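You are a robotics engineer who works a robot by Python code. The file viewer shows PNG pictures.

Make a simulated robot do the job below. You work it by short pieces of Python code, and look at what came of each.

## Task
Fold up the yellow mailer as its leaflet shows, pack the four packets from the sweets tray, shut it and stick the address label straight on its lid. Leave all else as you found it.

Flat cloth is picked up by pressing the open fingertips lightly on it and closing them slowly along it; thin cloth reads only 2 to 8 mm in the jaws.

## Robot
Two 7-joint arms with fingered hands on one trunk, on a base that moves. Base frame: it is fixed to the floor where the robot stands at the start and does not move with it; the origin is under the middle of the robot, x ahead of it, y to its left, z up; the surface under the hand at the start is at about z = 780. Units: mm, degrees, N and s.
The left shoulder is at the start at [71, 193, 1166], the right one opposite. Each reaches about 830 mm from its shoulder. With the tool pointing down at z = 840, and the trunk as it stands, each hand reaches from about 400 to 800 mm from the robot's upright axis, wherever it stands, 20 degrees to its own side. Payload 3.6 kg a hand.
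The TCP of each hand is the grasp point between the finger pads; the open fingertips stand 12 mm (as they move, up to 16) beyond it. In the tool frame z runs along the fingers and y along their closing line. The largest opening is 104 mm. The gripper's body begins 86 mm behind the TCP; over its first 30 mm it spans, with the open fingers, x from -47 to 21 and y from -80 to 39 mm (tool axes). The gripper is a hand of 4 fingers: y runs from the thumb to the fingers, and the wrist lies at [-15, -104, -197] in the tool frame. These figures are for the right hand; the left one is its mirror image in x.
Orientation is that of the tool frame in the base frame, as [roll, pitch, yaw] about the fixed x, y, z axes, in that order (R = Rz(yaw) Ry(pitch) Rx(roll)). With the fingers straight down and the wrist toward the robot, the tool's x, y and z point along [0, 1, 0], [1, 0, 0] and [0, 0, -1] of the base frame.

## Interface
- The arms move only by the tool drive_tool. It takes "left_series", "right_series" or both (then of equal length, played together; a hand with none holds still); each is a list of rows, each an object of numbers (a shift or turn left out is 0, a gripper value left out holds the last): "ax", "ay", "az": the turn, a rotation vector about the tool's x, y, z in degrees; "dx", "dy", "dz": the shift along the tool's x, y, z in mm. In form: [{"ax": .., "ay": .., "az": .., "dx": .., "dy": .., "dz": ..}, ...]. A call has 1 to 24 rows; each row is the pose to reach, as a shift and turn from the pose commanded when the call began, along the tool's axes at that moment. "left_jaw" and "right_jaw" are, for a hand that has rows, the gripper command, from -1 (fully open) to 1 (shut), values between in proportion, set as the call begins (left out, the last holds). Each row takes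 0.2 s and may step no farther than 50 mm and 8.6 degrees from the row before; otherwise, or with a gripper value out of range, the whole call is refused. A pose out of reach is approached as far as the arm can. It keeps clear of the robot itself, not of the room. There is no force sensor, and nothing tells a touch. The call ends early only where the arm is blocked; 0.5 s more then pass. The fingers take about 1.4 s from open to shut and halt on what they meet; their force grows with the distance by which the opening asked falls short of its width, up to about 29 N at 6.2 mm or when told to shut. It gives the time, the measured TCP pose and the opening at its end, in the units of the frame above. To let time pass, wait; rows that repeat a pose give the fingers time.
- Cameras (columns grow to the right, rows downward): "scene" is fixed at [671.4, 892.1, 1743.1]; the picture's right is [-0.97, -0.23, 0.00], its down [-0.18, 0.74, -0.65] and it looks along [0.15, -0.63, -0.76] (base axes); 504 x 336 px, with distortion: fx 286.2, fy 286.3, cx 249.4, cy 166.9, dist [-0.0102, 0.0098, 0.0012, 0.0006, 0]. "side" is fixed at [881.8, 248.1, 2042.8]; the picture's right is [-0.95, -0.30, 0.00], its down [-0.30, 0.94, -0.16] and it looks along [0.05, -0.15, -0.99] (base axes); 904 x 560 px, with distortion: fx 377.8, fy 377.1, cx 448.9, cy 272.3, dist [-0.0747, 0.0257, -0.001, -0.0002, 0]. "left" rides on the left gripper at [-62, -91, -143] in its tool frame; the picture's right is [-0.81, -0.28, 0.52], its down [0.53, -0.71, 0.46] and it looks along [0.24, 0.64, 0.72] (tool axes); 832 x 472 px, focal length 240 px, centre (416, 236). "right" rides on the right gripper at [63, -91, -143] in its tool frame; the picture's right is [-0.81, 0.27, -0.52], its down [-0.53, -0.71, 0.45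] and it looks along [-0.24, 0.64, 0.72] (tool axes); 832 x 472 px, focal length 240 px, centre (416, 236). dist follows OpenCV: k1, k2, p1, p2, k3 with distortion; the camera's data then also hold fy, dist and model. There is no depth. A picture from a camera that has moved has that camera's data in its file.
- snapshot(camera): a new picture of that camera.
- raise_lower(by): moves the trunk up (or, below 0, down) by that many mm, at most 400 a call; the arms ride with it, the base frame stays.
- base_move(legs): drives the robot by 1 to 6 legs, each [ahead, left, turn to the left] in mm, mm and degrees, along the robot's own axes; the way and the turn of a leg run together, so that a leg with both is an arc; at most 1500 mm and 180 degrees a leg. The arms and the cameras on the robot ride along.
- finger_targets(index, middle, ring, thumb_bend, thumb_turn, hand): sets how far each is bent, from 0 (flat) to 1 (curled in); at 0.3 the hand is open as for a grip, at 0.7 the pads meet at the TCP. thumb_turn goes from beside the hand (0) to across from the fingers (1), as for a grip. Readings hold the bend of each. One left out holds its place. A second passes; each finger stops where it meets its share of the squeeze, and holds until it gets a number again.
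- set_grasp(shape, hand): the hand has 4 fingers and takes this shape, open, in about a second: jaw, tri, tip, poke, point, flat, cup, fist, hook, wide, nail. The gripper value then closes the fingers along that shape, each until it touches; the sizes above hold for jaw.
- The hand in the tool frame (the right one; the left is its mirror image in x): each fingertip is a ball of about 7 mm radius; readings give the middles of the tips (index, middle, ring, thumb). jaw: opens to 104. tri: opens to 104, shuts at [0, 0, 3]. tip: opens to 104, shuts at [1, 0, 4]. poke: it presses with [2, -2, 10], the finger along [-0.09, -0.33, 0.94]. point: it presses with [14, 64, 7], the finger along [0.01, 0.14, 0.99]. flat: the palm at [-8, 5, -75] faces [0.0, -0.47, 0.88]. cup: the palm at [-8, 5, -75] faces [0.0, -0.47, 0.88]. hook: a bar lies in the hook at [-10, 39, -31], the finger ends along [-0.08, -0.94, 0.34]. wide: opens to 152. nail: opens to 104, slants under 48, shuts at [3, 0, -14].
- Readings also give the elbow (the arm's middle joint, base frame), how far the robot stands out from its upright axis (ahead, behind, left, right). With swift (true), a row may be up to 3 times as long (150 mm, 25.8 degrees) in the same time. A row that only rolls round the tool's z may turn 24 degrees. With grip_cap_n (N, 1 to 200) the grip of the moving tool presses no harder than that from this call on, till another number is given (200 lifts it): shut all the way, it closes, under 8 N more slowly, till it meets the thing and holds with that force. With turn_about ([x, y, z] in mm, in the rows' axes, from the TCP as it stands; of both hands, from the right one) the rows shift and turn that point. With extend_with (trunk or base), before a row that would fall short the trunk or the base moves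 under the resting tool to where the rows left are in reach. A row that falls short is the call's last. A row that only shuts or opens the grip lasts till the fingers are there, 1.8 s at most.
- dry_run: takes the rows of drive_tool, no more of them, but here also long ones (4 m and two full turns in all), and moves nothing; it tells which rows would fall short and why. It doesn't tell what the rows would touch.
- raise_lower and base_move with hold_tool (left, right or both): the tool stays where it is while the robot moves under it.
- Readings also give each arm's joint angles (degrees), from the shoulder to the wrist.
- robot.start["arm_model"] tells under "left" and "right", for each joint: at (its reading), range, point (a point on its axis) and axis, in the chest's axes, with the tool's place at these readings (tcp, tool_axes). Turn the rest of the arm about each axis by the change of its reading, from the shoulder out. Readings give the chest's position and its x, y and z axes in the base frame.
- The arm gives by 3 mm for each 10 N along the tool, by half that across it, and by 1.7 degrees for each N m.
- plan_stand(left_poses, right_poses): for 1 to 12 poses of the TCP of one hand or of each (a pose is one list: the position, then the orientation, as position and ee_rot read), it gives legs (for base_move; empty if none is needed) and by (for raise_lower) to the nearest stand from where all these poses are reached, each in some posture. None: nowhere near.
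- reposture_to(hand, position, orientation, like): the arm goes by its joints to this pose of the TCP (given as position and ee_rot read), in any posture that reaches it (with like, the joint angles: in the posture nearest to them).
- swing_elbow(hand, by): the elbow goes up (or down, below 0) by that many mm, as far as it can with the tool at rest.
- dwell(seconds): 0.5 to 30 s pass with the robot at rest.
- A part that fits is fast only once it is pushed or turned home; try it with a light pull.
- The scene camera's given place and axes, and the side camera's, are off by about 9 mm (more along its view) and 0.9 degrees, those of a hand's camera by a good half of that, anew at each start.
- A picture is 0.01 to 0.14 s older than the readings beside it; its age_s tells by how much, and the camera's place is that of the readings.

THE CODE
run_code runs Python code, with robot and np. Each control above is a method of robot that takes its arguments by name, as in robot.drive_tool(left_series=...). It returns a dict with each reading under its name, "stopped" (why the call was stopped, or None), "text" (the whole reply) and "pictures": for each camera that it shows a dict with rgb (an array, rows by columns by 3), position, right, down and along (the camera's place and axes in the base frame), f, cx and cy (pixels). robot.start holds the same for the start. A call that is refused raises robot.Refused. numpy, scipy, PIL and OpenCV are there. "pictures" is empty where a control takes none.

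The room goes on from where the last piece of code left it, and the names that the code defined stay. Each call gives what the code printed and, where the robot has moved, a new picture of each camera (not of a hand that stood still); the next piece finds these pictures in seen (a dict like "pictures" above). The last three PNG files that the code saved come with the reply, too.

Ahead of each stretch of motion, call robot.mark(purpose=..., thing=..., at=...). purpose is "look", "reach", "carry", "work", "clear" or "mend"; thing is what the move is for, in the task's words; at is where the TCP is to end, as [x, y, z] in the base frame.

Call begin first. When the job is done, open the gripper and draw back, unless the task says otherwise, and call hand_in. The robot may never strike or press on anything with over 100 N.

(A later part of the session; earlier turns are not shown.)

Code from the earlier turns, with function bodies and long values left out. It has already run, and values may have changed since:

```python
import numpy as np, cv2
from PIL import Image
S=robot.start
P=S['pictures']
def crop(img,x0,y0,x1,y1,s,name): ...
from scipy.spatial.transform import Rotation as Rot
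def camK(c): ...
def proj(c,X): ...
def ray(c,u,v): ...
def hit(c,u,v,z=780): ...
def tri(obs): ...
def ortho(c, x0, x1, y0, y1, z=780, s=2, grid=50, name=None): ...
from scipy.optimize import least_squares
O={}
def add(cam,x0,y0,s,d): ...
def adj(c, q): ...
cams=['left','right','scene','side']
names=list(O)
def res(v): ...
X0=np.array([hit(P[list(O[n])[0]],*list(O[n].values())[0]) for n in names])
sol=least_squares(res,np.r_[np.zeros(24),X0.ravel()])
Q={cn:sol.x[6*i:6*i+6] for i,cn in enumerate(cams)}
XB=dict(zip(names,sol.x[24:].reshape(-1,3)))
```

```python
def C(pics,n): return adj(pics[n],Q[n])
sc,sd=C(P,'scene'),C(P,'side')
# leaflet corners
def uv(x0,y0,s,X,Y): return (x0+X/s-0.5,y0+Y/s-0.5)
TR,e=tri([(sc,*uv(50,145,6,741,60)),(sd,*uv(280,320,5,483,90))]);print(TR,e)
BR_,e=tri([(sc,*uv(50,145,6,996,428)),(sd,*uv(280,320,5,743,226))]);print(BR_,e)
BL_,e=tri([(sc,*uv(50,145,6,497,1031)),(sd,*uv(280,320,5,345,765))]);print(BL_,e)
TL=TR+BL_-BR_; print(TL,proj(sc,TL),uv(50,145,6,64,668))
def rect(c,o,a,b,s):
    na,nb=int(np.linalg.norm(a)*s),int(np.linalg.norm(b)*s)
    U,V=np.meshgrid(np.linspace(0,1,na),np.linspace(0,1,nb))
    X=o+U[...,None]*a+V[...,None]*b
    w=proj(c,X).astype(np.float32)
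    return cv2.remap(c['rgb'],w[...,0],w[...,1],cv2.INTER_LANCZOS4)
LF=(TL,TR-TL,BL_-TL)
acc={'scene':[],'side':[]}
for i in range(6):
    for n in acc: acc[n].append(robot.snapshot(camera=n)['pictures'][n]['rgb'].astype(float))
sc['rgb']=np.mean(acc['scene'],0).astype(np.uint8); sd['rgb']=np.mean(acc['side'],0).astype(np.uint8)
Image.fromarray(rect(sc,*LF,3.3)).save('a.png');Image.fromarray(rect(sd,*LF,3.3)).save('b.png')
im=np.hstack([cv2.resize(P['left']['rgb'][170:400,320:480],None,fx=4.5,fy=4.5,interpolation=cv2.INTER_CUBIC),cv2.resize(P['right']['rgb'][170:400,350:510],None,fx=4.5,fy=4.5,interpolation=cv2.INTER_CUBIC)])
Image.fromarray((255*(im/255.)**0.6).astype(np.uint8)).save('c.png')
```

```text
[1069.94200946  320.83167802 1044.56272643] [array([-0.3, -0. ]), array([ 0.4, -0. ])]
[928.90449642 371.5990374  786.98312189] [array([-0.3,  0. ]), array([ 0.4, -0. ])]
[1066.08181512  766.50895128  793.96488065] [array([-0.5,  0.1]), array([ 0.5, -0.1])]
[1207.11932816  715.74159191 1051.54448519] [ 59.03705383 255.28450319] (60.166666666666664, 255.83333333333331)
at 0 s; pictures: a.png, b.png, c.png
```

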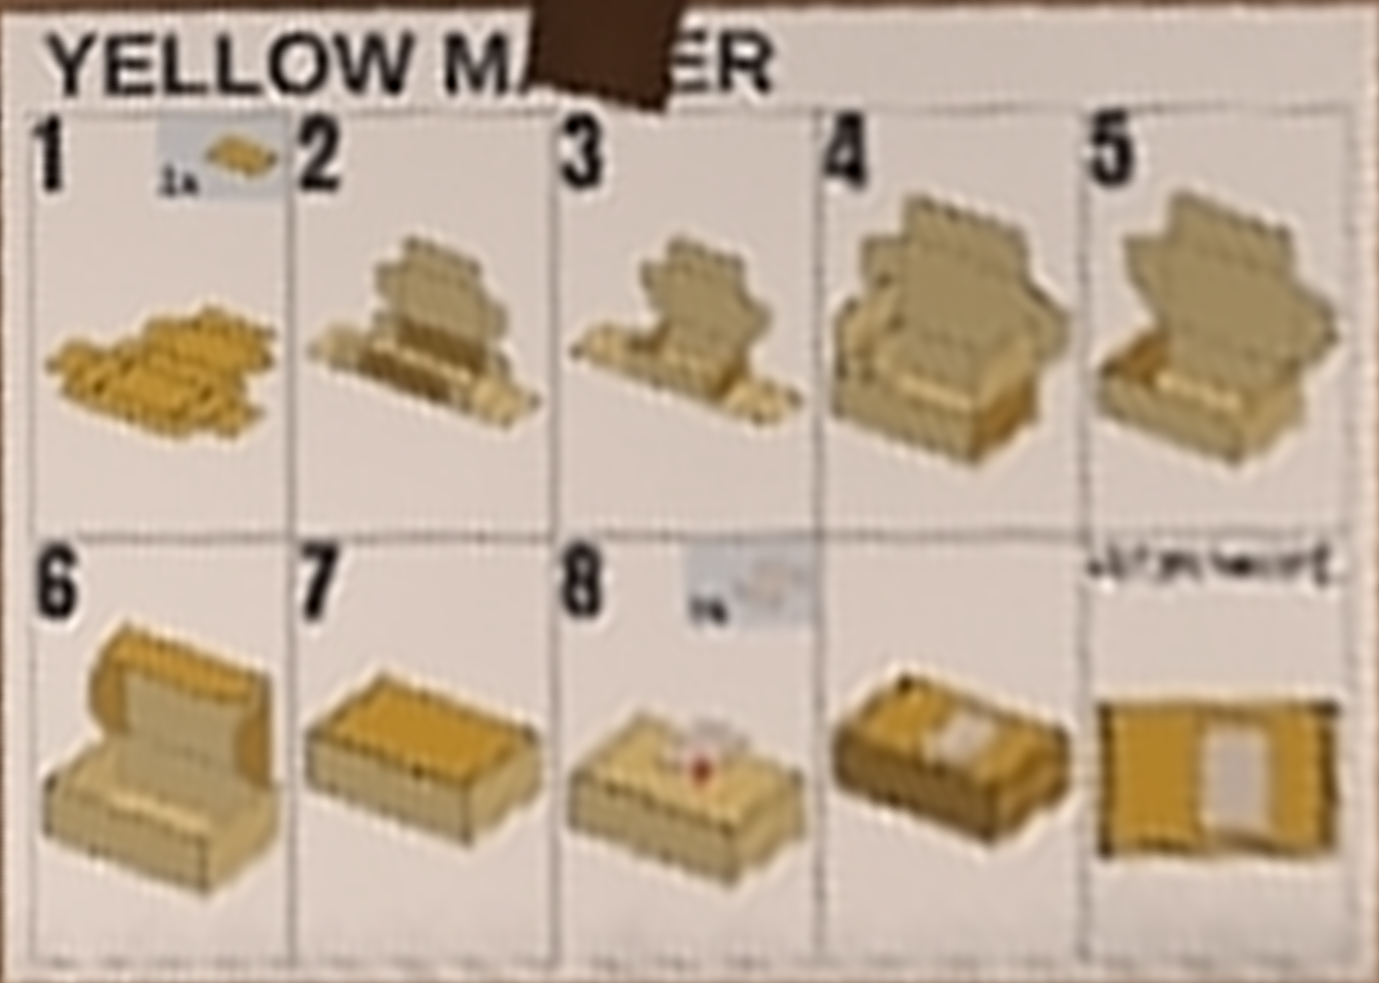

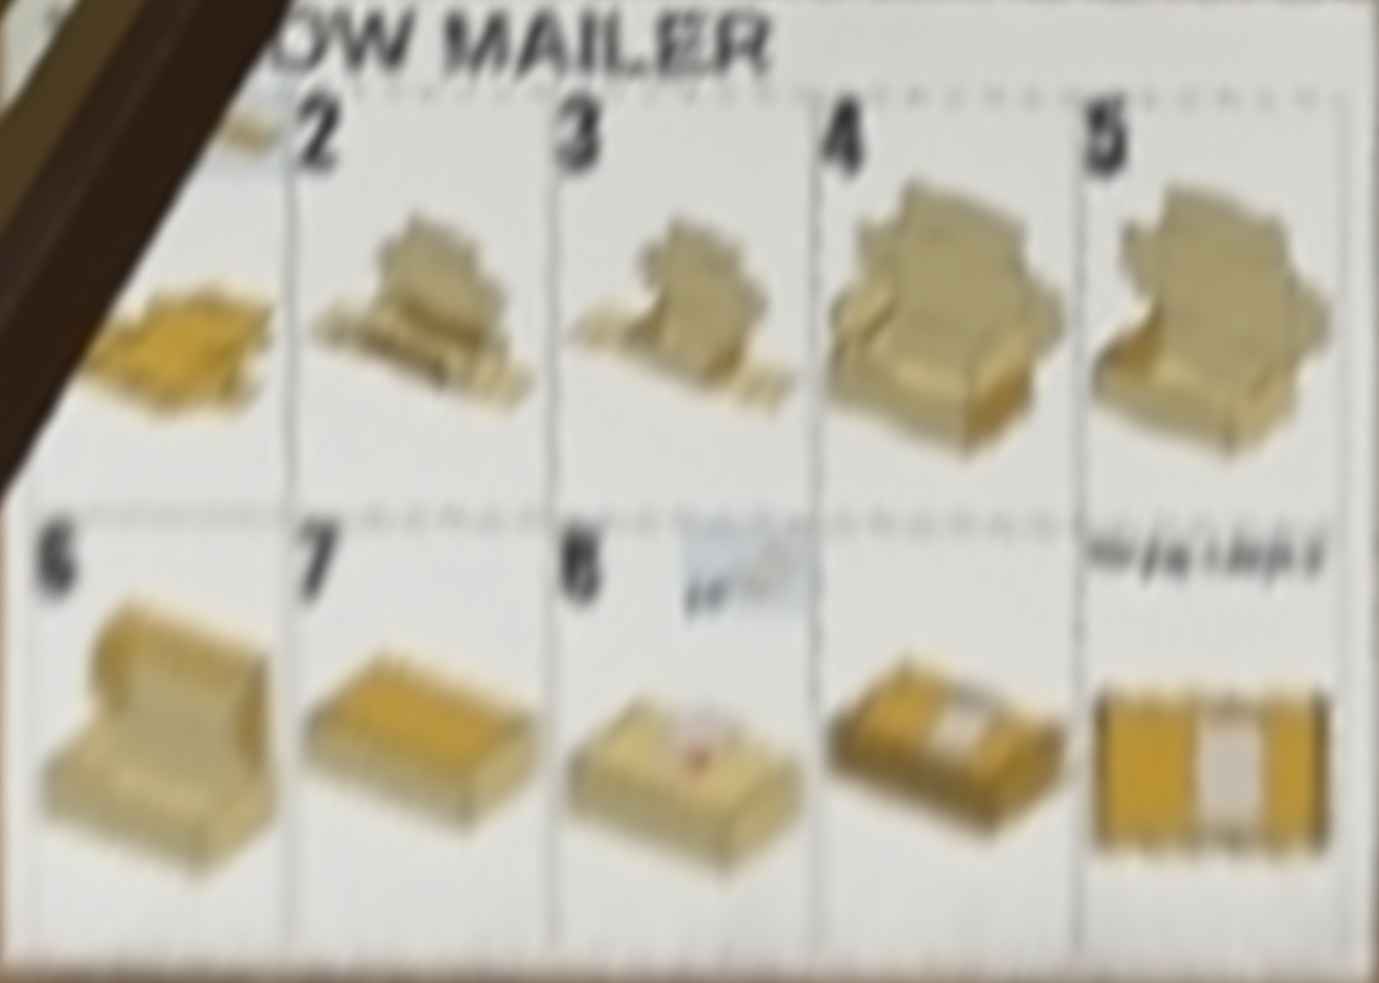

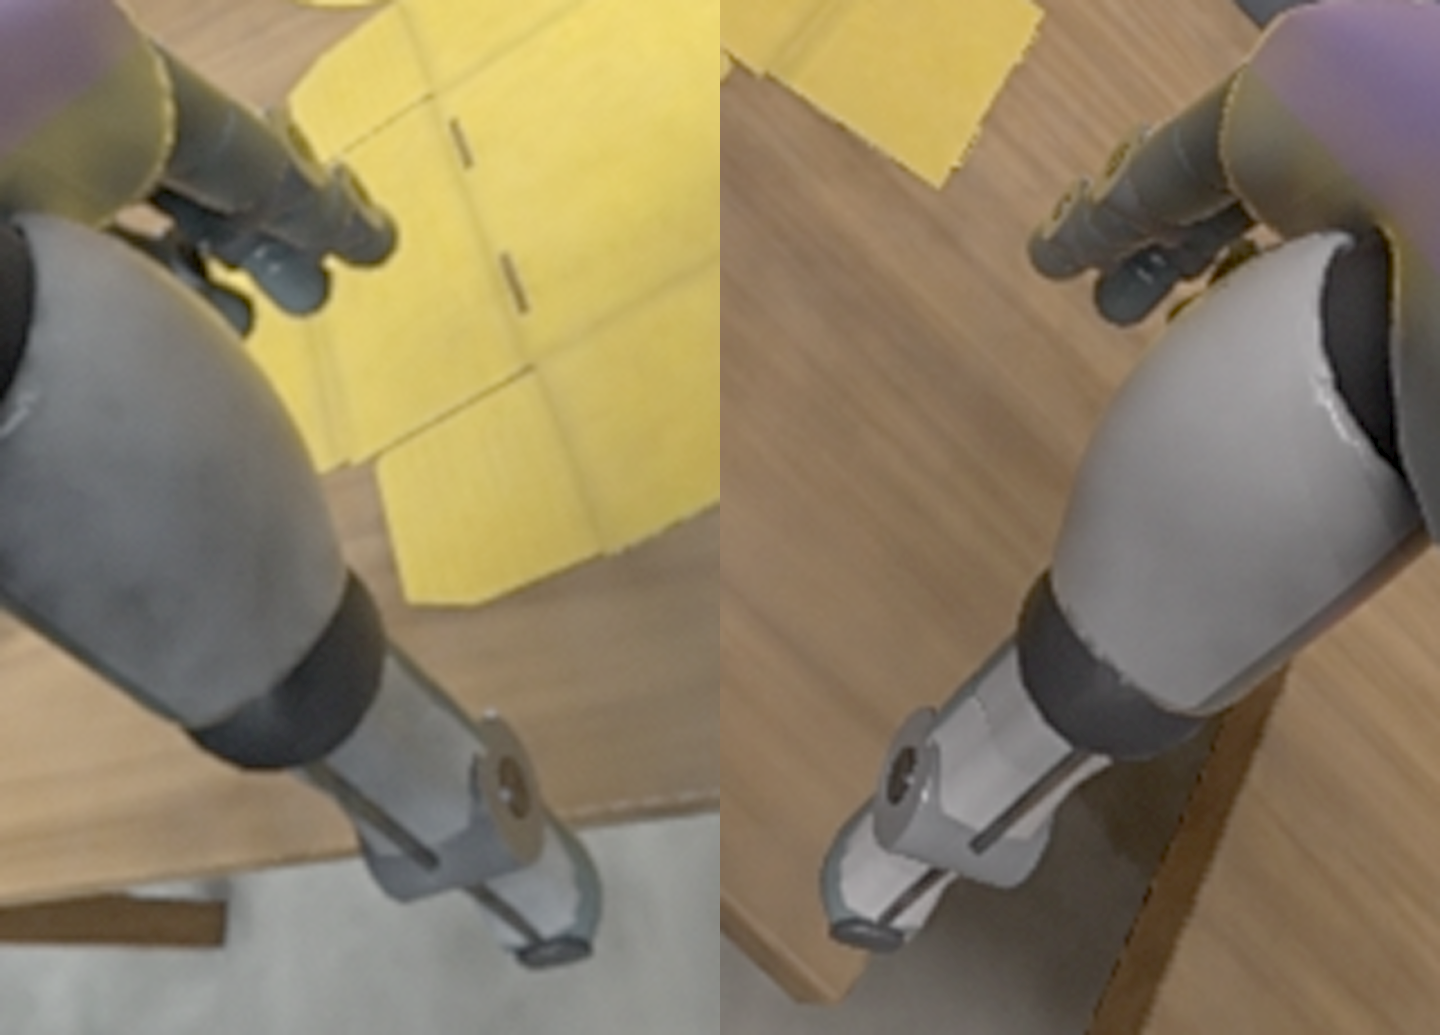

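```python
AM=S['arm_model']
def RE(e): return Rot.from_euler('xyz',e,degrees=True).as_matrix()
def ER(R): return Rot.from_matrix(R).as_euler('xyz',degrees=True)
def RV(ax,deg): ax=np.array(ax,float); return Rot.from_rotvec(ax/np.linalg.norm(ax)*np.radians(deg)).as_matrix()
def Rx(a): return RV([1,0,0],a)
def Ry(a): return RV([0,1,0],a)
def Rz(a): return RV([0,0,1],a)
R0=np.array([[0,1,0],[1,0,0],[0,0,-1.]]).T
def fk(h,q,chest):
    m=AM[h]; R=np.eye(3); t=np.zeros(3); pts=[];axs=[]
    for i in range(7):
        p=np.array(m['point'][i]); a=np.array(m['axis'][i]); a=a/np.linalg.norm(a)
        pts.append(R@p+t); axs.append(R@a)
        Ri=Rot.from_rotvec(a*np.radians(q[i]-m['at'][i])).as_matrix()
        t=t+R@(p-Ri@p); R=R@Ri
    cp,cR=chest
    T=np.array(m['tool_axes']).T; u,s,vt=np.linalg.svd(T); T=u@vt
    return cp+cR@(R@np.array(m['tcp'])+t), cR@R@T, np.array([cp+cR@p for p in pts]), np.array([cR@a for a in axs])
def chest_of(r): return np.array(r['chest position']),np.array(r['chest axes']).T
for h in('left','right'):
    p,R,pts,_=fk(h,S[h+'_joint angles'],chest_of(S)); print(h,p.round(1),ER(R).round(1)); print(pts.round(0))
def ik(h,p,R,q0,chest,w0=0.02):
    rg=np.array(AM[h]['range']); q0=np.clip(np.array(q0,float),rg[:,0]+1.01,rg[:,1]-1.01)
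    def f(q):
        a,b,_,_=fk(h,q,chest)
        return np.r_[a-p,np.degrees(Rot.from_matrix(b@R.T).as_rotvec())*3,w0*(q-q0)]
    s=least_squares(f,q0,bounds=(rg[:,0]+1,rg[:,1]-1))
    return s.x,np.linalg.norm(s.fun[:3]),np.linalg.norm(s.fun[3:6])/3
# box frame
BC=np.mean([XB[k] for k in('FR','FL','BL','BR')],0)
d=(XB['FL']-XB['FR'])+(XB['BL']-XB['BR']); yaw=np.degrees(np.arctan2(-d[0],d[1]))
print(BC,yaw)
for n in names: print(n,(Rz(yaw).T@(XB[n]-BC)).round(1))
l,r_=C(P,'left'),C(P,'right')
# table height from wood grain match
def ncc(z,box):
    a=ortho(l,*box,z=z,s=1,grid=0).astype(float).mean(2); b=ortho(r_,*box,z=z,s=1,grid=0).astype(float).mean(2)
    a=cv2.GaussianBlur(a,(0,0),1.5)-cv2.GaussianBlur(a,(0,0),8); b=cv2.GaussianBlur(b,(0,0),1.5)-cv2.GaussianBlur(b,(0,0),8)
    return (a*b).sum()/np.sqrt((a*a).sum()*(b*b).sum())
for z in range(774,792,2): print(z,round(ncc(z,(440,530,-300,-120)),3),round(ncc(z,(850,980,-340,-230)),3))
```

```text
left [494.7 110.1 972.1] [ 1.8e+02 -1.0e-01  9.0e+01]
[[  71.  124. 1166.]
 [  71.  192. 1166.]
 [ 130.  241. 1114.]
 [ 292.  339. 1001.]
 [ 343.  273. 1050.]
 [ 390.  125. 1169.]
 [ 423.  125. 1125.]]
right [ 389.4 -291.7  972.5] [-179.8   -0.    90. ]
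[[  71. -126. 1166.]
 [  71. -194. 1166.]
 [  66. -282. 1196.]
 [  83. -492. 1262.]
 [ 163. -445. 1234.]
 [ 286. -307. 1170.]
 [ 318. -307. 1126.]]
[717.19306633   5.26653689 784.13995316] -3.040017145186451
FR [ -82.7 -124.     0. ]
FL [-8.220e+01  1.241e+02 -1.000e-01]
BL [ 82.2 123.8  -0. ]
BR [ 8.270e+01 -1.239e+02  1.000e-01]
sRB [ 4.280e+01 -1.196e+02  1.000e-01]
sRF [-4.220e+01 -1.197e+02  1.000e-01]
sLB [ 42.5 119.4   0.2]
sLF [-4.250e+01  1.194e+02  1.000e-01]
nL [-163.1   11.2   -0.7]
nR [-1.638e+02 -1.230e+01  1.000e-01]
eFRo [-145.6 -199.3   -0.3]
eFRi [-157.6 -175.2   -1.5]
eFRs [ -87.2 -198.6    0.7]
eFLo [-146.1  198.2    0.5]
eFLi [-159.3  172.     1.2]
iRB [  75.6 -297.5    0.6]
iRF [ -73.9 -298.    -0.4]
eBRs [  88.4 -199.1   -0. ]
eBRo [ 144.1 -198.8    1.2]
wR [ 287.6 -188.1    1.1]
wR2 [ 2.342e+02 -1.889e+02 -2.000e-01]
wL [287.2 188.1   1.1]
wL2 [234.6 189.6   0.4]
oRF [ -81.2 -211.    -1.8]
oRB [  81.8 -209.7    0.6]
eBLo [145.4 198.7   0.8]
iLB [ 74.4 295.5  -0.4]
iLF [-75.1 295.4  -0.6]
774 0.158 0.85
776 0.165 0.863
778 0.173 0.878
780 0.177 0.884
782 0.176 0.88
784 0.168 0.866
786 0.159 0.854
788 0.149 0.835
790 0.139 0.812
at 0 s; pictures: none, as the robot has not moved
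```

```python
from scipy.spatial.transform import Slerp
ST={'r':S}; CMD={}
def meas(h,r=None):
    r=r or ST['r']; return np.array(r[h+'_position'],float),RE(r[h+'_ee_rot'])
def sync(*hs):
    for h in hs or ('left','right'): CMD[h]=meas(h)
def tips(h,r=None):
    r=r or ST['r']; p,R=meas(h,r); return p+np.array(r[h+'_fingertips'])@R.T
def keep(r):
    ST['r']={**ST['r'],**{k:v for k,v in r.items() if k!='pictures'}}
    if r.get('stopped'): print('STOPPED',r['stopped'])
    return r
BOX={'c':BC.copy(),'yaw':yaw}
def W(u,v=None,w=None):
    x=np.array([u,v,w],float) if v is not None else np.array(u,float)
    return BOX['c']+x@Rz(BOX['yaw']).T
def B(X): return (np.array(X,float)-BOX['c'])@Rz(BOX['yaw'])
def ori(yaw=0,pitch=0,roll=0):
    # box frame; yaw about up; pitch>0 tips the fingers forward (wrist lower); roll about the hand's heading
    return Rz(BOX['yaw']+yaw)@Rx(roll)@Ry(-pitch)@R0
def show(*hs):
    r=ST['r']
    for h in hs or ('left','right'):
        p,R=meas(h); cp,cR=CMD[h]
        print(h,'tcp(box)',B(p).round(1),'meas-cmd',((p-cp)@Rz(BOX['yaw'])).round(1),'dang',np.degrees(Rot.from_matrix(R@cR.T).as_rotvec()).round(1),'w',r[h+'_gripper_width'],'q',r[h+'_joint angles'])
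        print('   tips(tool)',r[h+'_fingertips'],'bend',r[h+'_bend']); print('   tips(box)',B(tips(h)).round(1).tolist())
def seg_n(a,b,v,w):
    return max(np.linalg.norm(b[0]-a[0])/v,np.degrees(Rot.from_matrix(b[1]@a[1].T).magnitude())/w,1e-6)
def path(h,wps,v=40,w=7.5,n=None,start=None,smooth=True):
    # rows through waypoints, corners rounded, eased at both ends
    pts=[start or CMD[h]]+[(np.array(p,float),R) for p,R in wps]
    L=np.r_[0,np.cumsum([seg_n(pts[i],pts[i+1],v,w) for i in range(len(pts)-1)])]
    N=n or max(1,int(np.ceil(L[-1]+(1 if smooth and L[-1]>1.5 else 0))))
    if smooth and N>2:
        st=np.ones(N); st[0]=st[-1]=0.5
    else: st=np.ones(N)
    s=np.cumsum(st)/st.sum()*L[-1]; s=np.minimum(s,L[-1])
    sl=Slerp(L,Rot.from_matrix([x[1] for x in pts])); PP=np.array([x[0] for x in pts])
    return [(np.array([np.interp(t,L,PP[:,k]) for k in range(3)]),sl(t).as_matrix()) for t in s]
def rows(h,poses,start=None):
    p0,R0_=start or CMD[h]; out=[]
    for p,R in poses:
        d=R0_.T@(p-p0); a=np.degrees(Rot.from_matrix(R0_.T@R).as_rotvec())
        out.append(dict(dx=float(d[0]),dy=float(d[1]),dz=float(d[2]),ax=float(a[0]),ay=float(a[1]),az=float(a[2])))
    return out
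def run(left=None,right=None,lj=None,rj=None,**kw):
    n=max(len(left or []),len(right or [])); D={}
    for h,x in(('left',left),('right',right)):
        if x: D[h]=list(x)+[x[-1]]*(n-len(x))
    k=int(np.ceil(n/24)); m=int(np.ceil(n/k))
    for i in range(0,n,m):
        a=dict(kw)
        for h in D: a[h+'_series']=rows(h,D[h][i:i+m])
        if i==0:
            if lj is not None: a['left_jaw']=float(lj)
            if rj is not None: a['right_jaw']=float(rj)
        r=keep(robot.drive_tool(**a))
        for h in D: CMD[h]=D[h][i:i+m][-1]
        bad=r.get('stopped') or 'short' in r['text']
        if bad: print(r['text'][:700]); break
    return r
def both(lw,rw,v=40,w=7.5):
    n=max(len(path('left',lw,v,w)),len(path('right',rw,v,w)))
    return path('left',lw,v,w,n),path('right',rw,v,w,n)
def dry(left=None,right=None):
    a={}
    n=max(len(left or []),len(right or []))
    for h,x in(('left',left),('right',right)):
        if x:
            x=list(x)+[x[-1]]*(n-len(x))
            if n>24: x=[x[int(round(i))] for i in np.linspace(0,n-1,24)]
            a[h+'_series']=rows(h,x)
    print(robot.dry_run(**a)['text'][:900])
def jaw(wd): return 1-2*wd/104.
def mark(p,t,at): robot.mark(purpose=p,thing=t,at=[float(round(x,1)) for x in at])
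def snap(n): return adj(robot.snapshot(camera=n)['pictures'][n],Q[n])
ch=chest_of(S); ch2=(ch[0]+[140,0,0],ch[1])
for h,p,R in[('left',W(20,70,11),ori(-90)),('left',W(40,70,11),ori(-60)),('right',W(-150,-50,0),ori(0)),('right',W(-150,-50,10),ori(0,25)),('right',W(260,-180,0),ori(90,20)),('right',W(0,-290,0),ori(90,20)),('left',W(0,290,0),ori(-90,20))]:
    q,e1,e2=ik(h,p,R,S[h+'_joint angles'],ch2); print(h,q.round(0),round(e1,1),round(e2,1),fk(h,q,ch2)[2][3].round(0))
mark('reach','yellow mailer',W(-150,-50,60))
r=keep(robot.base_move(legs=[[140,0,0]])); print(r['text'])
r=keep(robot.set_grasp(shape='nail',hand='right')); sync(); show()
```

```text
left [ 82.  10. -30.  44.  66. -86. -80.] 0.0 0.0 [ 477.  229. 1005.]
left [ 76.  16. -35.  62.  61. -70. -45.] 0.0 0.0 [451. 261. 978.]
right [ 57.  27. -64. 122.   4. -96.  70.] 0.0 0.0 [ 363. -312.  920.]
right [ 39.  26. -63. 124. -36. -83.  69.] 0.0 0.0 [ 279. -307.  883.]
right [  95.   12.  -32.   11.   90.  -53. -109.] 92.7 32.3 [ 503. -243. 1066.]
right [ 94.  31. -94.  13. -24.  90.  61.] 1.3 0.6 [ 466. -330. 1047.]
left [  90.   25.   -9.   11.   70.  -95. -120.] 17.9 7.8 [ 473.  321. 1055.]
time: 1.7
left_position: [631.9, 110.3, 970.7]
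left_ee_rot: [180.0, -0.1, 89.9]
left_gripper_width: 103.8
left_shape: jaw
left_bend: [0.3, 0.3, 0.3, 0.3, 0.97]
left_fingertips: [[-5.7, 57.7, 2.2], [11.4, 58.7, 4.0], [29.1, 59.9, -0.4], [-0.1, -59.2, 2.3]]
left_joint angles: [77.0, 31.6, -40.5, 125.7, 33.7, -109.9, 53.4]
left_elbow: [429.4, 342.2, 997.1]
right_position: [527.3, -290.0, 971.6]
right_ee_rot: [-179.8, -0.1, 90.2]
right_gripper_width: 103.4
right_shape: jaw
right_bend: [0.3, 0.3, 0.3, 0.3, 0.97]
right_fingertips: [[5.8, 57.9, 2.7], [-10.7, 59.2, 3.3], [-27.6, 58.8, -0.7], [-0.3, -58.7, 2.6]]
right_joint angles: [37.8, 108.8, -17.4, 143.8, 59.8, -50.3, 66.7]
right_elbow: [220.8, -493.3, 1263.7]
trunk travel left (down, up): [-400.0, 137.0]
robot x, y, heading: [136.6, -1.9, 0.0]
stands out: [572.0, 260.0, 415.0, 567.0]
chest position: [191.3, -0.1, 1176.7]
chest axes: [[0.8801, 0.0001, -0.4748], [-0.0001, 1.0, 0.0], [0.4748, 0.0, 0.8801]]
left tcp(box) [-91.  100.4 186.9] meas-cmd [0. 0. 0.] dang [0. 0. 0.] w 103.8 q [77.0, 31.7, -40.5, 125.7, 33.7, -109.9, 53.4]
   tips(tool) [[-5.7, 57.7, 2.2], [11.4, 58.7, 4.0], [29.1, 59.9, -0.4], [-0.1, -59.2, 2.3]] bend [0.3, 0.3, 0.3, 0.3, 0.97]
   tips(box) [[-33.1, 97.7, 184.7], [-33.0, 114.8, 182.9], [-32.7, 132.6, 187.3], [-150.2, 97.3, 184.6]]
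right tcp(box) [-174.4 -304.9  187.8] meas-cmd [0. 0. 0.] dang [0. 0. 0.] w 99.0 q [37.8, 108.8, -17.4, 143.8, 59.8, -50.3, 66.7]
   tips(tool) [[0.5, 58.5, 2.8], [-9.3, -3.4, -44.9], [-25.3, -7.3, -48.7], [-0.3, -58.7, 2.6]] bend [0.31, 0.92, 0.91, 0.3, 0.97]
   tips(box) [[-116.0, -301.1, 184.9], [-177.2, -314.5, 232.6], [-180.1, -330.7, 236.4], [-233.0, -308.6, 185.3]]
at 3 s; pictures: scene, right, left, side
```

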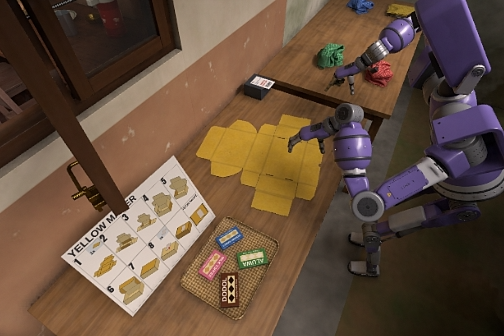

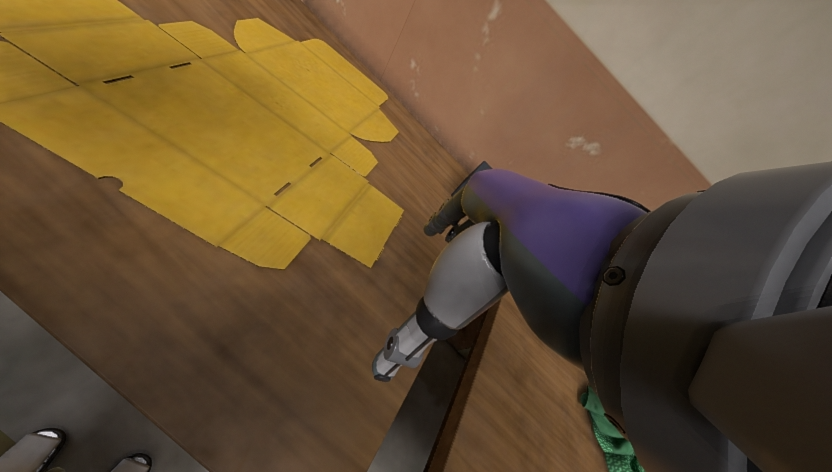

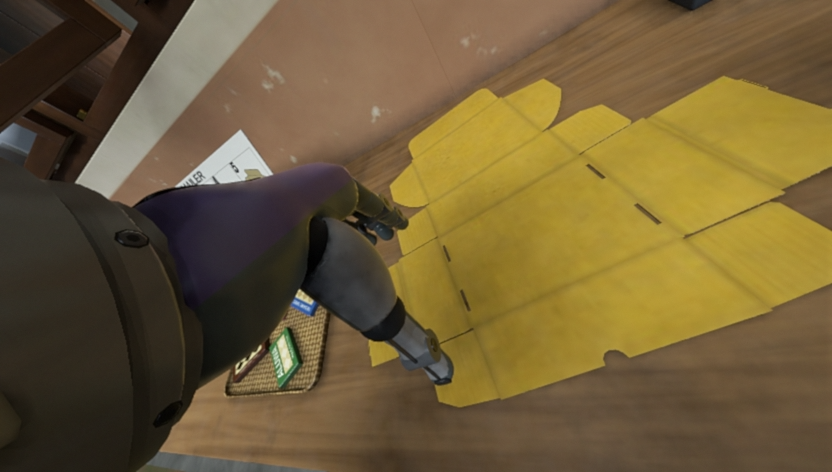

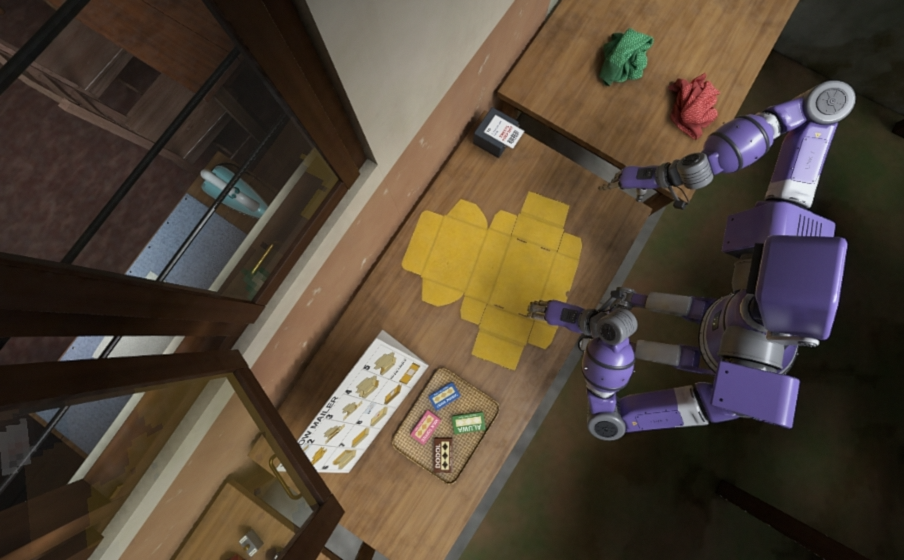

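```python
P1={n:adj(seen[n],Q[n]) for n in seen}
RL=ori(-80); RR=ori(0,20)
lp,rp=both([(W(22,70,22),RL)],[(W(-165,-120,110),ori(0,14)),(W(-158,-50,22),RR)])
dry(lp,rp)
mark('reach','yellow mailer',W(-158,-50,22))
r=run(lp,rp,lj=jaw(36),rj=jaw(34)); show()
```

```text
right hand would fall short: row 1, 2, 3, 4, 5, 6, 7, 8, 9, 10, 11, 12, 13 (row 1: joint 4 at its end (1 is at the shoulder); short by 10.0 mm and 1.0 degrees; another posture of the arm reaches the last pose; with extend_with the robot looks for a place from which the rows are in reach)
left fingertips at the last pose, as now bent (base frame): [[744.0, 16.0, 804.0], [761.0, 17.0, 803.0], [778.0, 18.0, 807.0], [736.0, 133.0, 805.0]]
right fingertips at the last pose, as now bent (base frame): [[612.0, -40.0, 824.0], [537.0, -45.0, 847.0], [532.0, -60.0, 851.0], [502.0, -34.0, 784.0]]
time: 3.3
left_position: [636.2, 109.4, 963.6]
left_ee_rot: [179.9, -0.1, 86.6]
left_gripper_width: 66.2
left_shape: jaw
left_bend: [0.44, 0.44, 0.44, 0.46, 0.98]
left_fingertips: [[-6.6, 40.3, 4.5], [10.4, 40.7, 5.0], [27.5, 41.5, 0.0], [0.4, -42.3, 3.2]]
left_joint angles: [76.2, 32.4, -40.5, 124.6, 34.6, -106.3, 50.2]
left_elbow: [428.4, 343.5, 996.2]
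right_position: [529.9, -285.5, 970.3]
right_ee_rot: [-179.9, -0.1, 90.1]
right_gripper_width: 70.2
right_shape: nail
right_bend: [0.53, 0.93, 0.95, 0.39, 0.99]
right_fingertips: [[0.3, 35.6, -6.4], [-9.2, -3.9, -47.3], [-24.7, -6.9, -54.9], [0.3, -43.3, 3.2]]
right_joint angles: [34.8, 106.4, -13.8, 143.7, 59.0, -52.8, 66.9]
right_elbow: [2
left tcp(box) [-86.4  99.7 179.5] meas-cmd [-108.4   29.7  157.5] dang [ 0.  -0.2 79.6] w 66.2 q [76.2, 32.4, -40.5, 124.6, 34.6, -106.3, 50.2]
   tips(tool) [[-6.6, 40.3, 4.5], [10.4, 40.7, 5.0], [27.5, 41.5, 0.0], [0.4, -42.3, 3.2]] bend [0.44, 0.44, 0.44, 0.46, 0.98]
   tips(box) [[-46.1, 92.8, 175.0], [-45.6, 109.8, 174.5], [-44.7, 126.9, 179.6], [-128.7, 100.4, 176.2]]
right tcp(box) [-171.6 -300.3  186.2] meas-cmd [ -13.6 -250.3  164.2] dang [ 0.6 20.1  3.1] w 70.2 q [34.8, 106.4, -13.8, 143.7, 59.0, -52.8, 66.9]
   tips(tool) [[0.3, 35.6, -6.4], [-9.2, -3.9, -47.3], [-24.7, -6.9, -54.9], [0.3, -43.3, 3.2]] bend [0.53, 0.93, 0.95, 0.39, 0.99]
   tips(box) [[-136.1, -298.1, 192.5], [-174.9, -309.8, 233.5], [-177.0, -325.4, 241.0], [-214.9, -302.4, 183.0]]
at 3 s; pictures: scene, right, left, side
```

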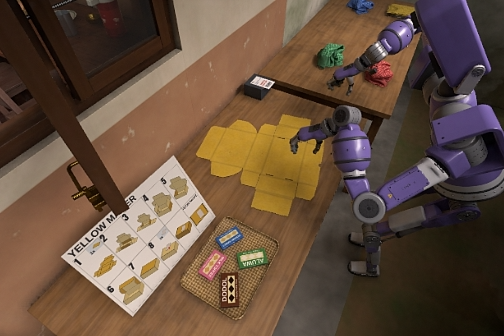

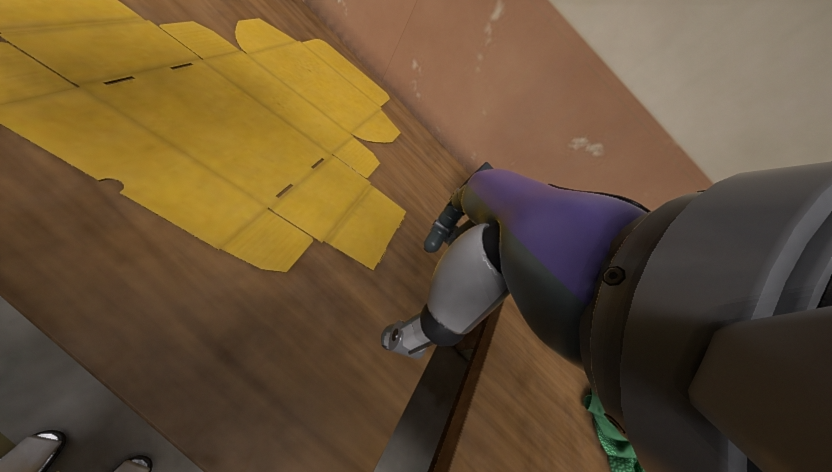

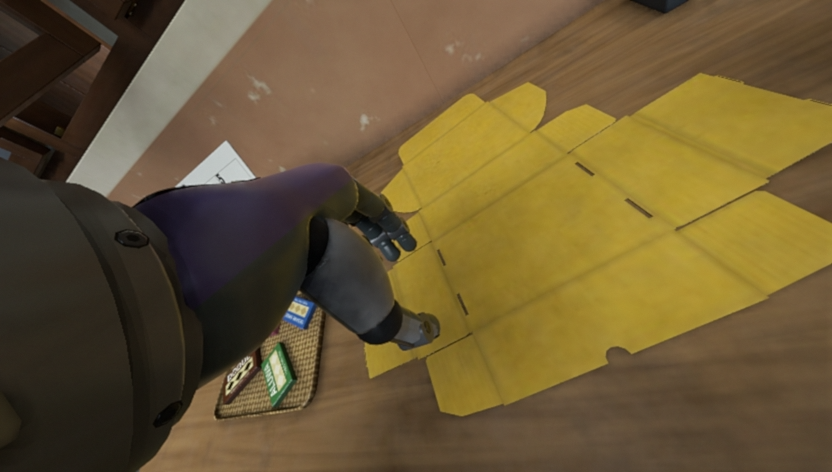

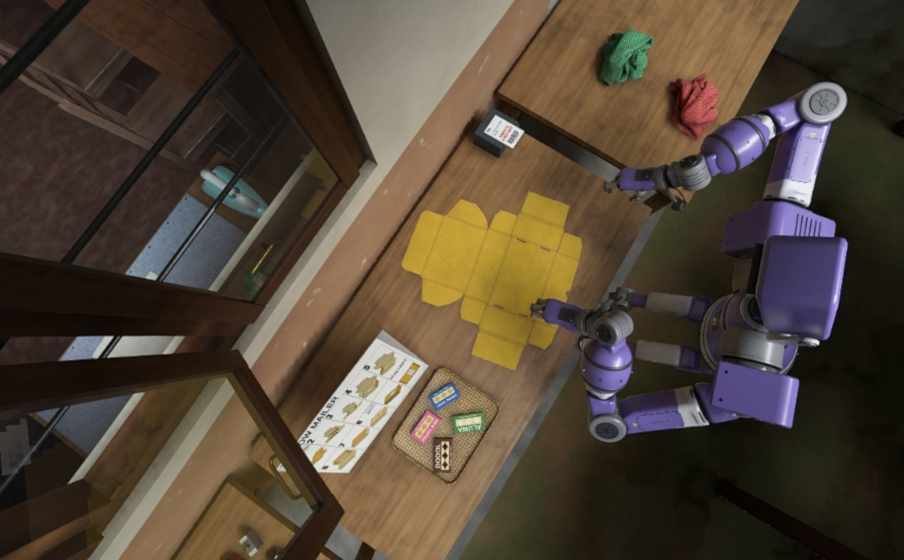

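```python
sync()
def dry(left=None,right=None,quiet=False):
    a={}
    n=max(len(left or []),len(right or []))
    for h,x in(('left',left),('right',right)):
        if x:
            x=list(x)+[x[-1]]*(n-len(x))
            if n>24: x=[x[int(round(i))] for i in np.linspace(0,n-1,24)]
            a[h+'_series']=rows(h,x)
    t=robot.dry_run(**a)['text']
    if not quiet: print(t[:900])
    return 'would fall short' not in t,t
_run=run
def run(left=None,right=None,lj=None,rj=None,check=True,**kw):
    if check:
        ok,t=dry(left,right,True)
        if not ok: raise RuntimeError('dry: '+t[:700])
    n=max(len(left or []),len(right or [])); D={}
    for h,x in(('left',left),('right',right)):
        if x: D[h]=list(x)+[x[-1]]*(n-len(x))
    k=int(np.ceil(n/24)); m=int(np.ceil(n/k))
    for i in range(0,n,m):
        a=dict(kw)
        for h in D: a[h+'_series']=rows(h,D[h][i:i+m])
        if i==0:
            if lj is not None: a['left_jaw']=float(lj)
            if rj is not None: a['right_jaw']=float(rj)
        r=keep(robot.drive_tool(**a))
        for h in D: CMD[h]=D[h][i:i+m][-1]
        if r.get('stopped') or 'short' in r['text']:
            t=r['text']; print([x for x in t.split('\n') if 'short' in x or 'stop' in x]); sync(*D); raise RuntimeError('stopped')
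    return r
print(r['text'][-700:])
for wp in ([(W(-130,-240,120),ori(5,0)),(W(-130,-130,60),ori(10,8)),(W(-158,-50,26),ori(0,20))],
           [(W(-130,-240,120),ori(10,0)),(W(-130,-130,60),ori(20,8)),(W(-158,-50,26),ori(20,20))],
           [(W(-130,-240,120),ori(5,0)),(W(-158,-50,26),ori(0,10))]):
    lp,rp=both([(W(22,70,22),RL)],wp); dry(lp,rp)
```

```text
3, 35.6, -6.4], [-9.2, -3.9, -47.3], [-24.7, -6.9, -54.9], [0.3, -43.3, 3.2]]
right_joint angles: [34.8, 106.4, -13.8, 143.7, 59.0, -52.8, 66.9]
right_elbow: [226.7, -494.5, 1252.5]
right hand out of reach, approached as far as the arm can: row 1 (row 1: joint 4 at its end (1 is at the shoulder); short by 8.0 mm and 1.0 degrees)
left joints allow a turn about the tool's z of: [220.0, -110.0]
right joints allow a turn about the tool's z of: [0.0, -20.0]
trunk travel left (down, up): [-400.0, 137.0]
robot x, y, heading: [137.1, -1.9, 0.0]
stands out: [571.0, 260.0, 419.0, 569.0]
chest position: [191.1, 0.5, 1176.3]
chest axes: [[0.8806, 0.0, -0.4739], [0.0, 1.0, 0.0], [0.4739, 0.0001, 0.8806]]
every row is in reach
left fingertips at the last pose, as now bent (base frame): [[739.0, 52.0, 804.0], [756.0, 50.0, 804.0], [772.0, 51.0, 807.0], [739.0, 91.0, 806.0]]
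right fingertips at the last pose, as now bent (base frame): [[573.0, -35.0, 831.0], [537.0, -44.0, 853.0], [530.0, -60.0, 860.0], [526.0, -33.0, 814.0]]
every row is in reach
left fingertips at the last pose, as now bent (base frame): [[739.0, 52.0, 804.0], [756.0, 50.0, 804.0], [772.0, 51.0, 807.0], [739.0, 91.0, 806.0]]
right fingertips at the last pose, as now bent (base frame): [[571.0, -30.0, 831.0], [541.0, -50.0, 853.0], [539.0, -68.0, 860.0], [527.0, -44.0, 814.0]]
every row is in reach
left fingertips at the last pose, as now bent (base frame): [[739.0, 52.0, 804.0], [756.0, 50.0, 804.0], [772.0, 51.0, 807.0], [739.0, 91.0, 806.0]]
right fingertips at the last pose, as now bent (base frame): [[576.0, -35.0, 828.0], [545.0, -44.0, 856.0], [539.0, -60.0, 864.0], [527.0, -33.0, 819.0]]
at 4 s; pictures: scene, right, left, side
```

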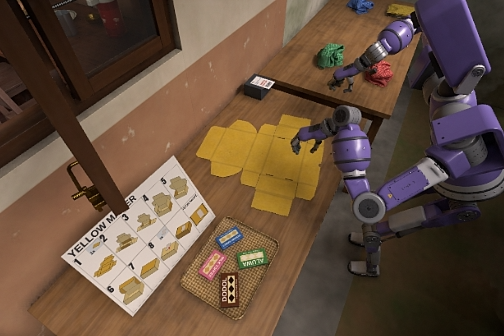

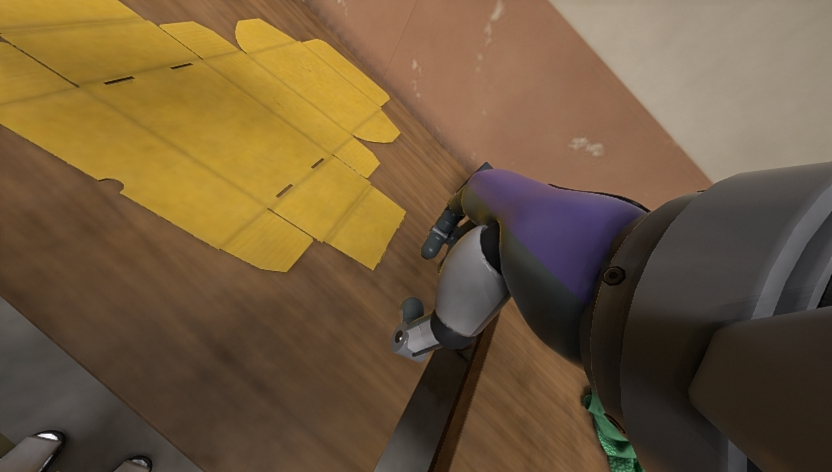

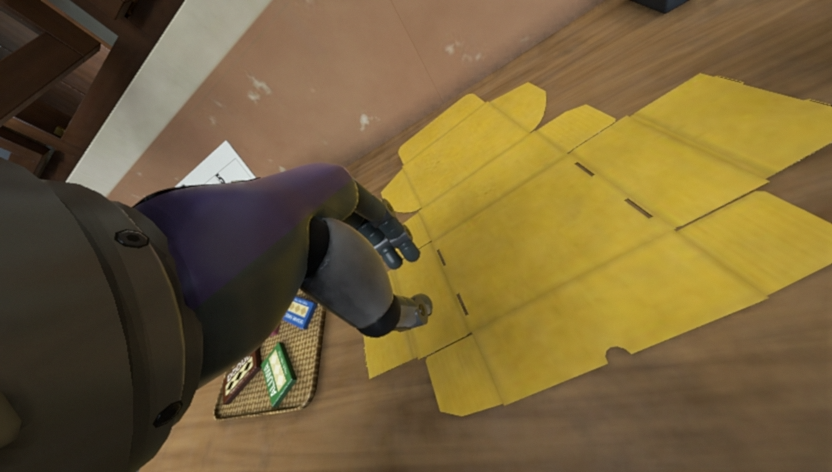

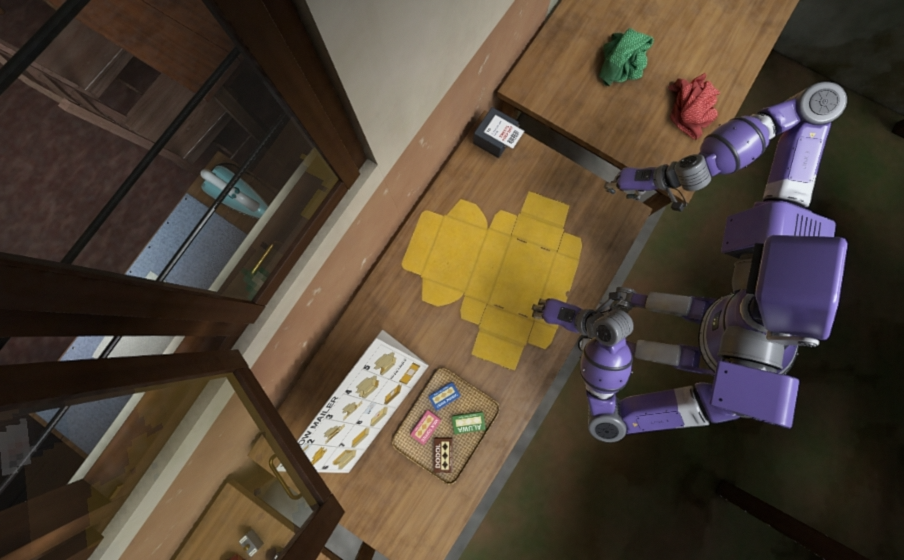

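```python
def crop(img,x0,y0,x1,y1,s,name=None,g=1):
    im=cv2.resize(img[y0:y1,x0:x1],None,fx=s,fy=s,interpolation=cv2.INTER_CUBIC)
    im=(255*(im/255.)**g).astype(np.uint8)
    if name: Image.fromarray(im).save(name)
    return im
cr=snap('right'); rr=robot.snapshot(camera='right'); keep(rr); print(rr['text'][:1200])
def toolplane(c,h,x=0,y0=-80,y1=70,z0=-70,z1=30,s=8,r=None):
    p,R=meas(h,r)
    Y,Z=np.meshgrid(np.arange(y0,y1,1/s),np.arange(z0,z1,1/s))
    X=p+np.stack([np.full_like(Y,x),Y,Z],-1)@R.T
    w=proj(c,X).astype(np.float32); im=cv2.remap(c['rgb'],w[...,0],w[...,1],cv2.INTER_CUBIC)
    im=(255*(im/255.)**0.65).astype(np.uint8)
    for y in range(y0,y1,10):
        cv2.putText(im,str(y),((y-y0)*s,10),0,0.4,(255,255,255),1)
        for z in range(z0,z1,10): cv2.drawMarker(im,((y-y0)*s,(z-z0)*s),(0,255,255),0,5,1)
    for z in range(z0,z1,10): cv2.putText(im,str(z),(0,(z-z0)*s),0,0.4,(255,255,255),1)
    for t in (r or ST['r'])[h+'_fingertips']: cv2.circle(im,(int((t[1]-y0)*s),int((t[2]-z0)*s)),7*s,(255,0,0),1)
    return im
crop(cr['rgb'],370,200,480,380,6,'a.png',0.65)
Image.fromarray(toolplane(cr,'right')).save('b.png')
Image.fromarray(toolplane(C(P,'right'),'right',y0=-90,y1=80,r=S)).save('c.png')
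```

```text
taken
at 4 s; pictures: a.png, b.png, c.png
```

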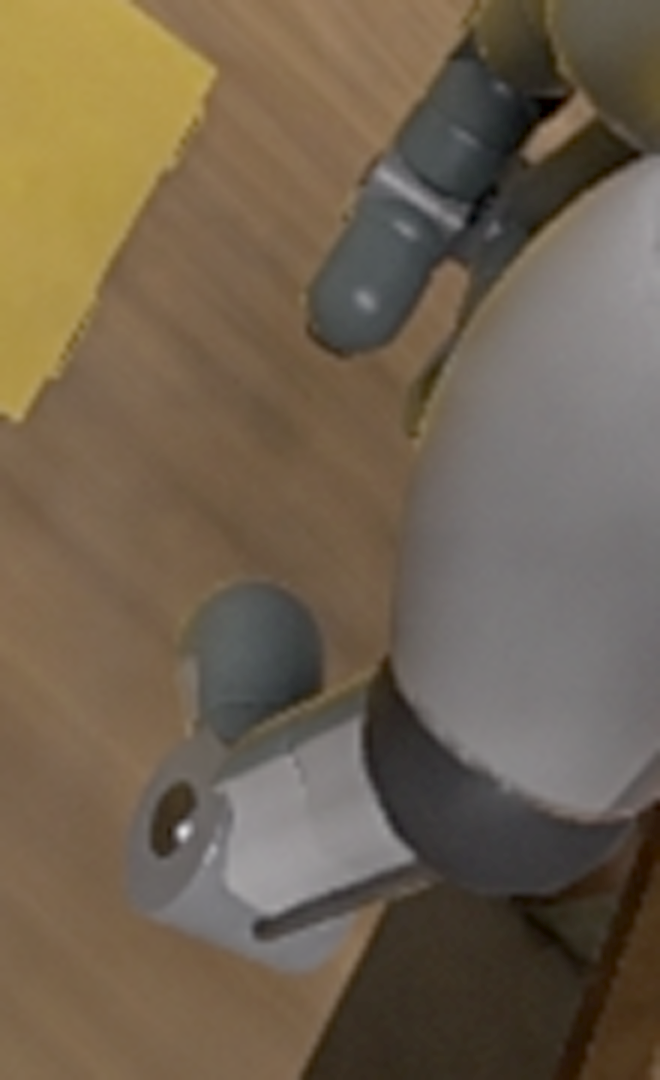

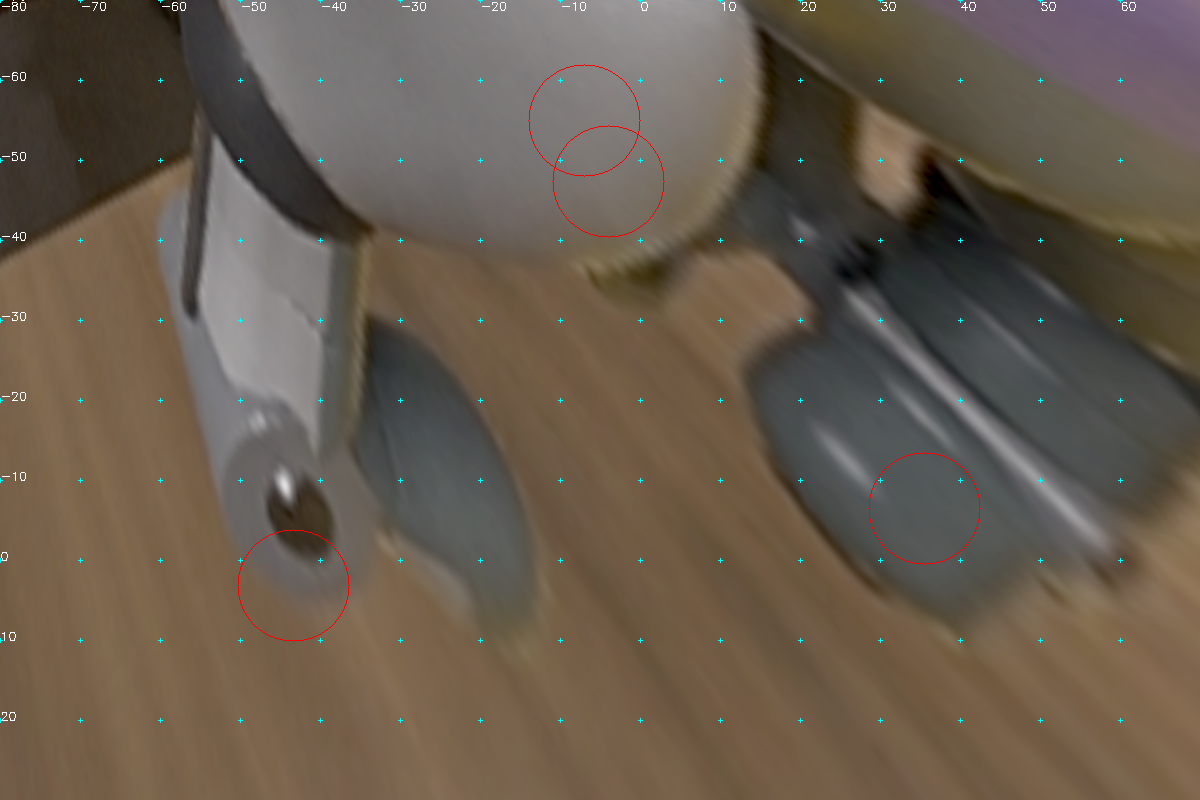

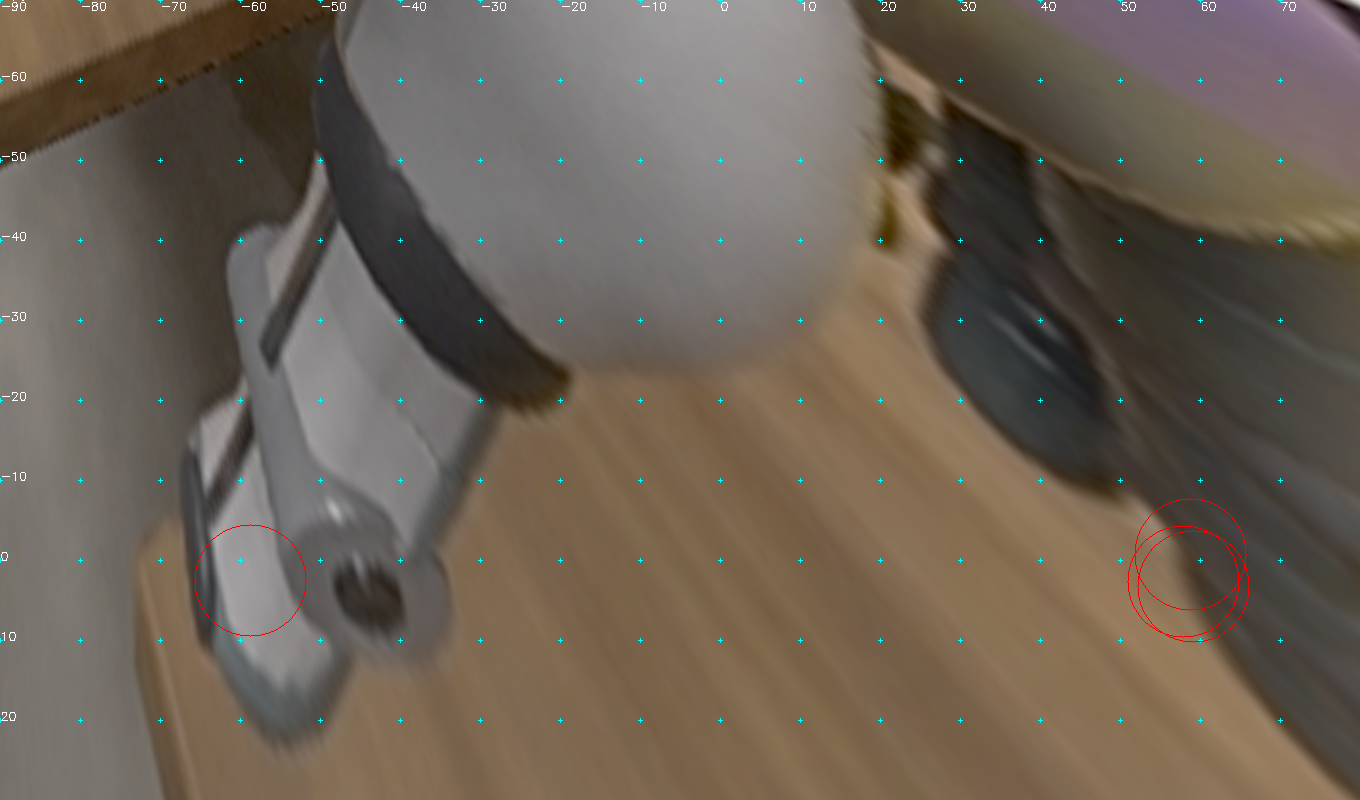

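```python
RR=ori(0,10)
lp,rp=both([(W(22,70,22),RL)],[(W(-130,-240,120),ori(5,0)),(W(-158,-50,22),RR)])
r=run(lp,rp); show()
cl,cr=snap('left'),snap('right')
t=tips('right')[3]; u,v=proj(cl,t).astype(int); print(u,v)
crop(cl['rgb'],u-60,max(0,v-70),u+80,v+50,8,'a.png',0.7)
Image.fromarray(toolplane(cl,'right',y0=-70,y1=70,z0=-70,z1=40)).save('b.png')
```

```text
left tcp(box) [22.9 68.5 22.7] meas-cmd [ 0.9 -1.5  0.7] dang [-0.   0.2 -0.3] w 35.3 q [84.6, 17.4, -46.8, 52.8, 79.4, -75.2, -65.2]
   tips(tool) [[-6.4, 25.3, 4.1], [10.5, 25.1, 4.2], [27.1, 27.0, 0.0], [-0.5, -25.7, 3.3]] bend [0.56, 0.56, 0.56, 0.57, 1.0]
   tips(box) [[20.9, 42.5, 18.6], [37.5, 45.6, 18.4], [54.2, 46.5, 22.6], [18.1, 93.8, 19.4]]
right tcp(box) [-157.7  -49.3   25. ] meas-cmd [0.3 0.7 3. ] dang [ 0.1 -0.   0. ] w 34.6 q [47.9, 24.9, -59.6, 127.9, -13.1, -95.1, 63.4]
   tips(tool) [[1.8, 24.5, -14.1], [-9.2, -3.9, -47.3], [-24.7, -6.9, -54.9], [1.3, -24.9, -14.9]] bend [0.68, 0.93, 0.95, 0.48, 1.0]
   tips(box) [[-136.0, -47.5, 43.1], [-169.7, -58.6, 70.8], [-174.0, -74.1, 77.8], [-184.8, -48.0, 35.3]]
641 14
at 7 s; pictures: scene, right, left, side, a.png, b.png
```

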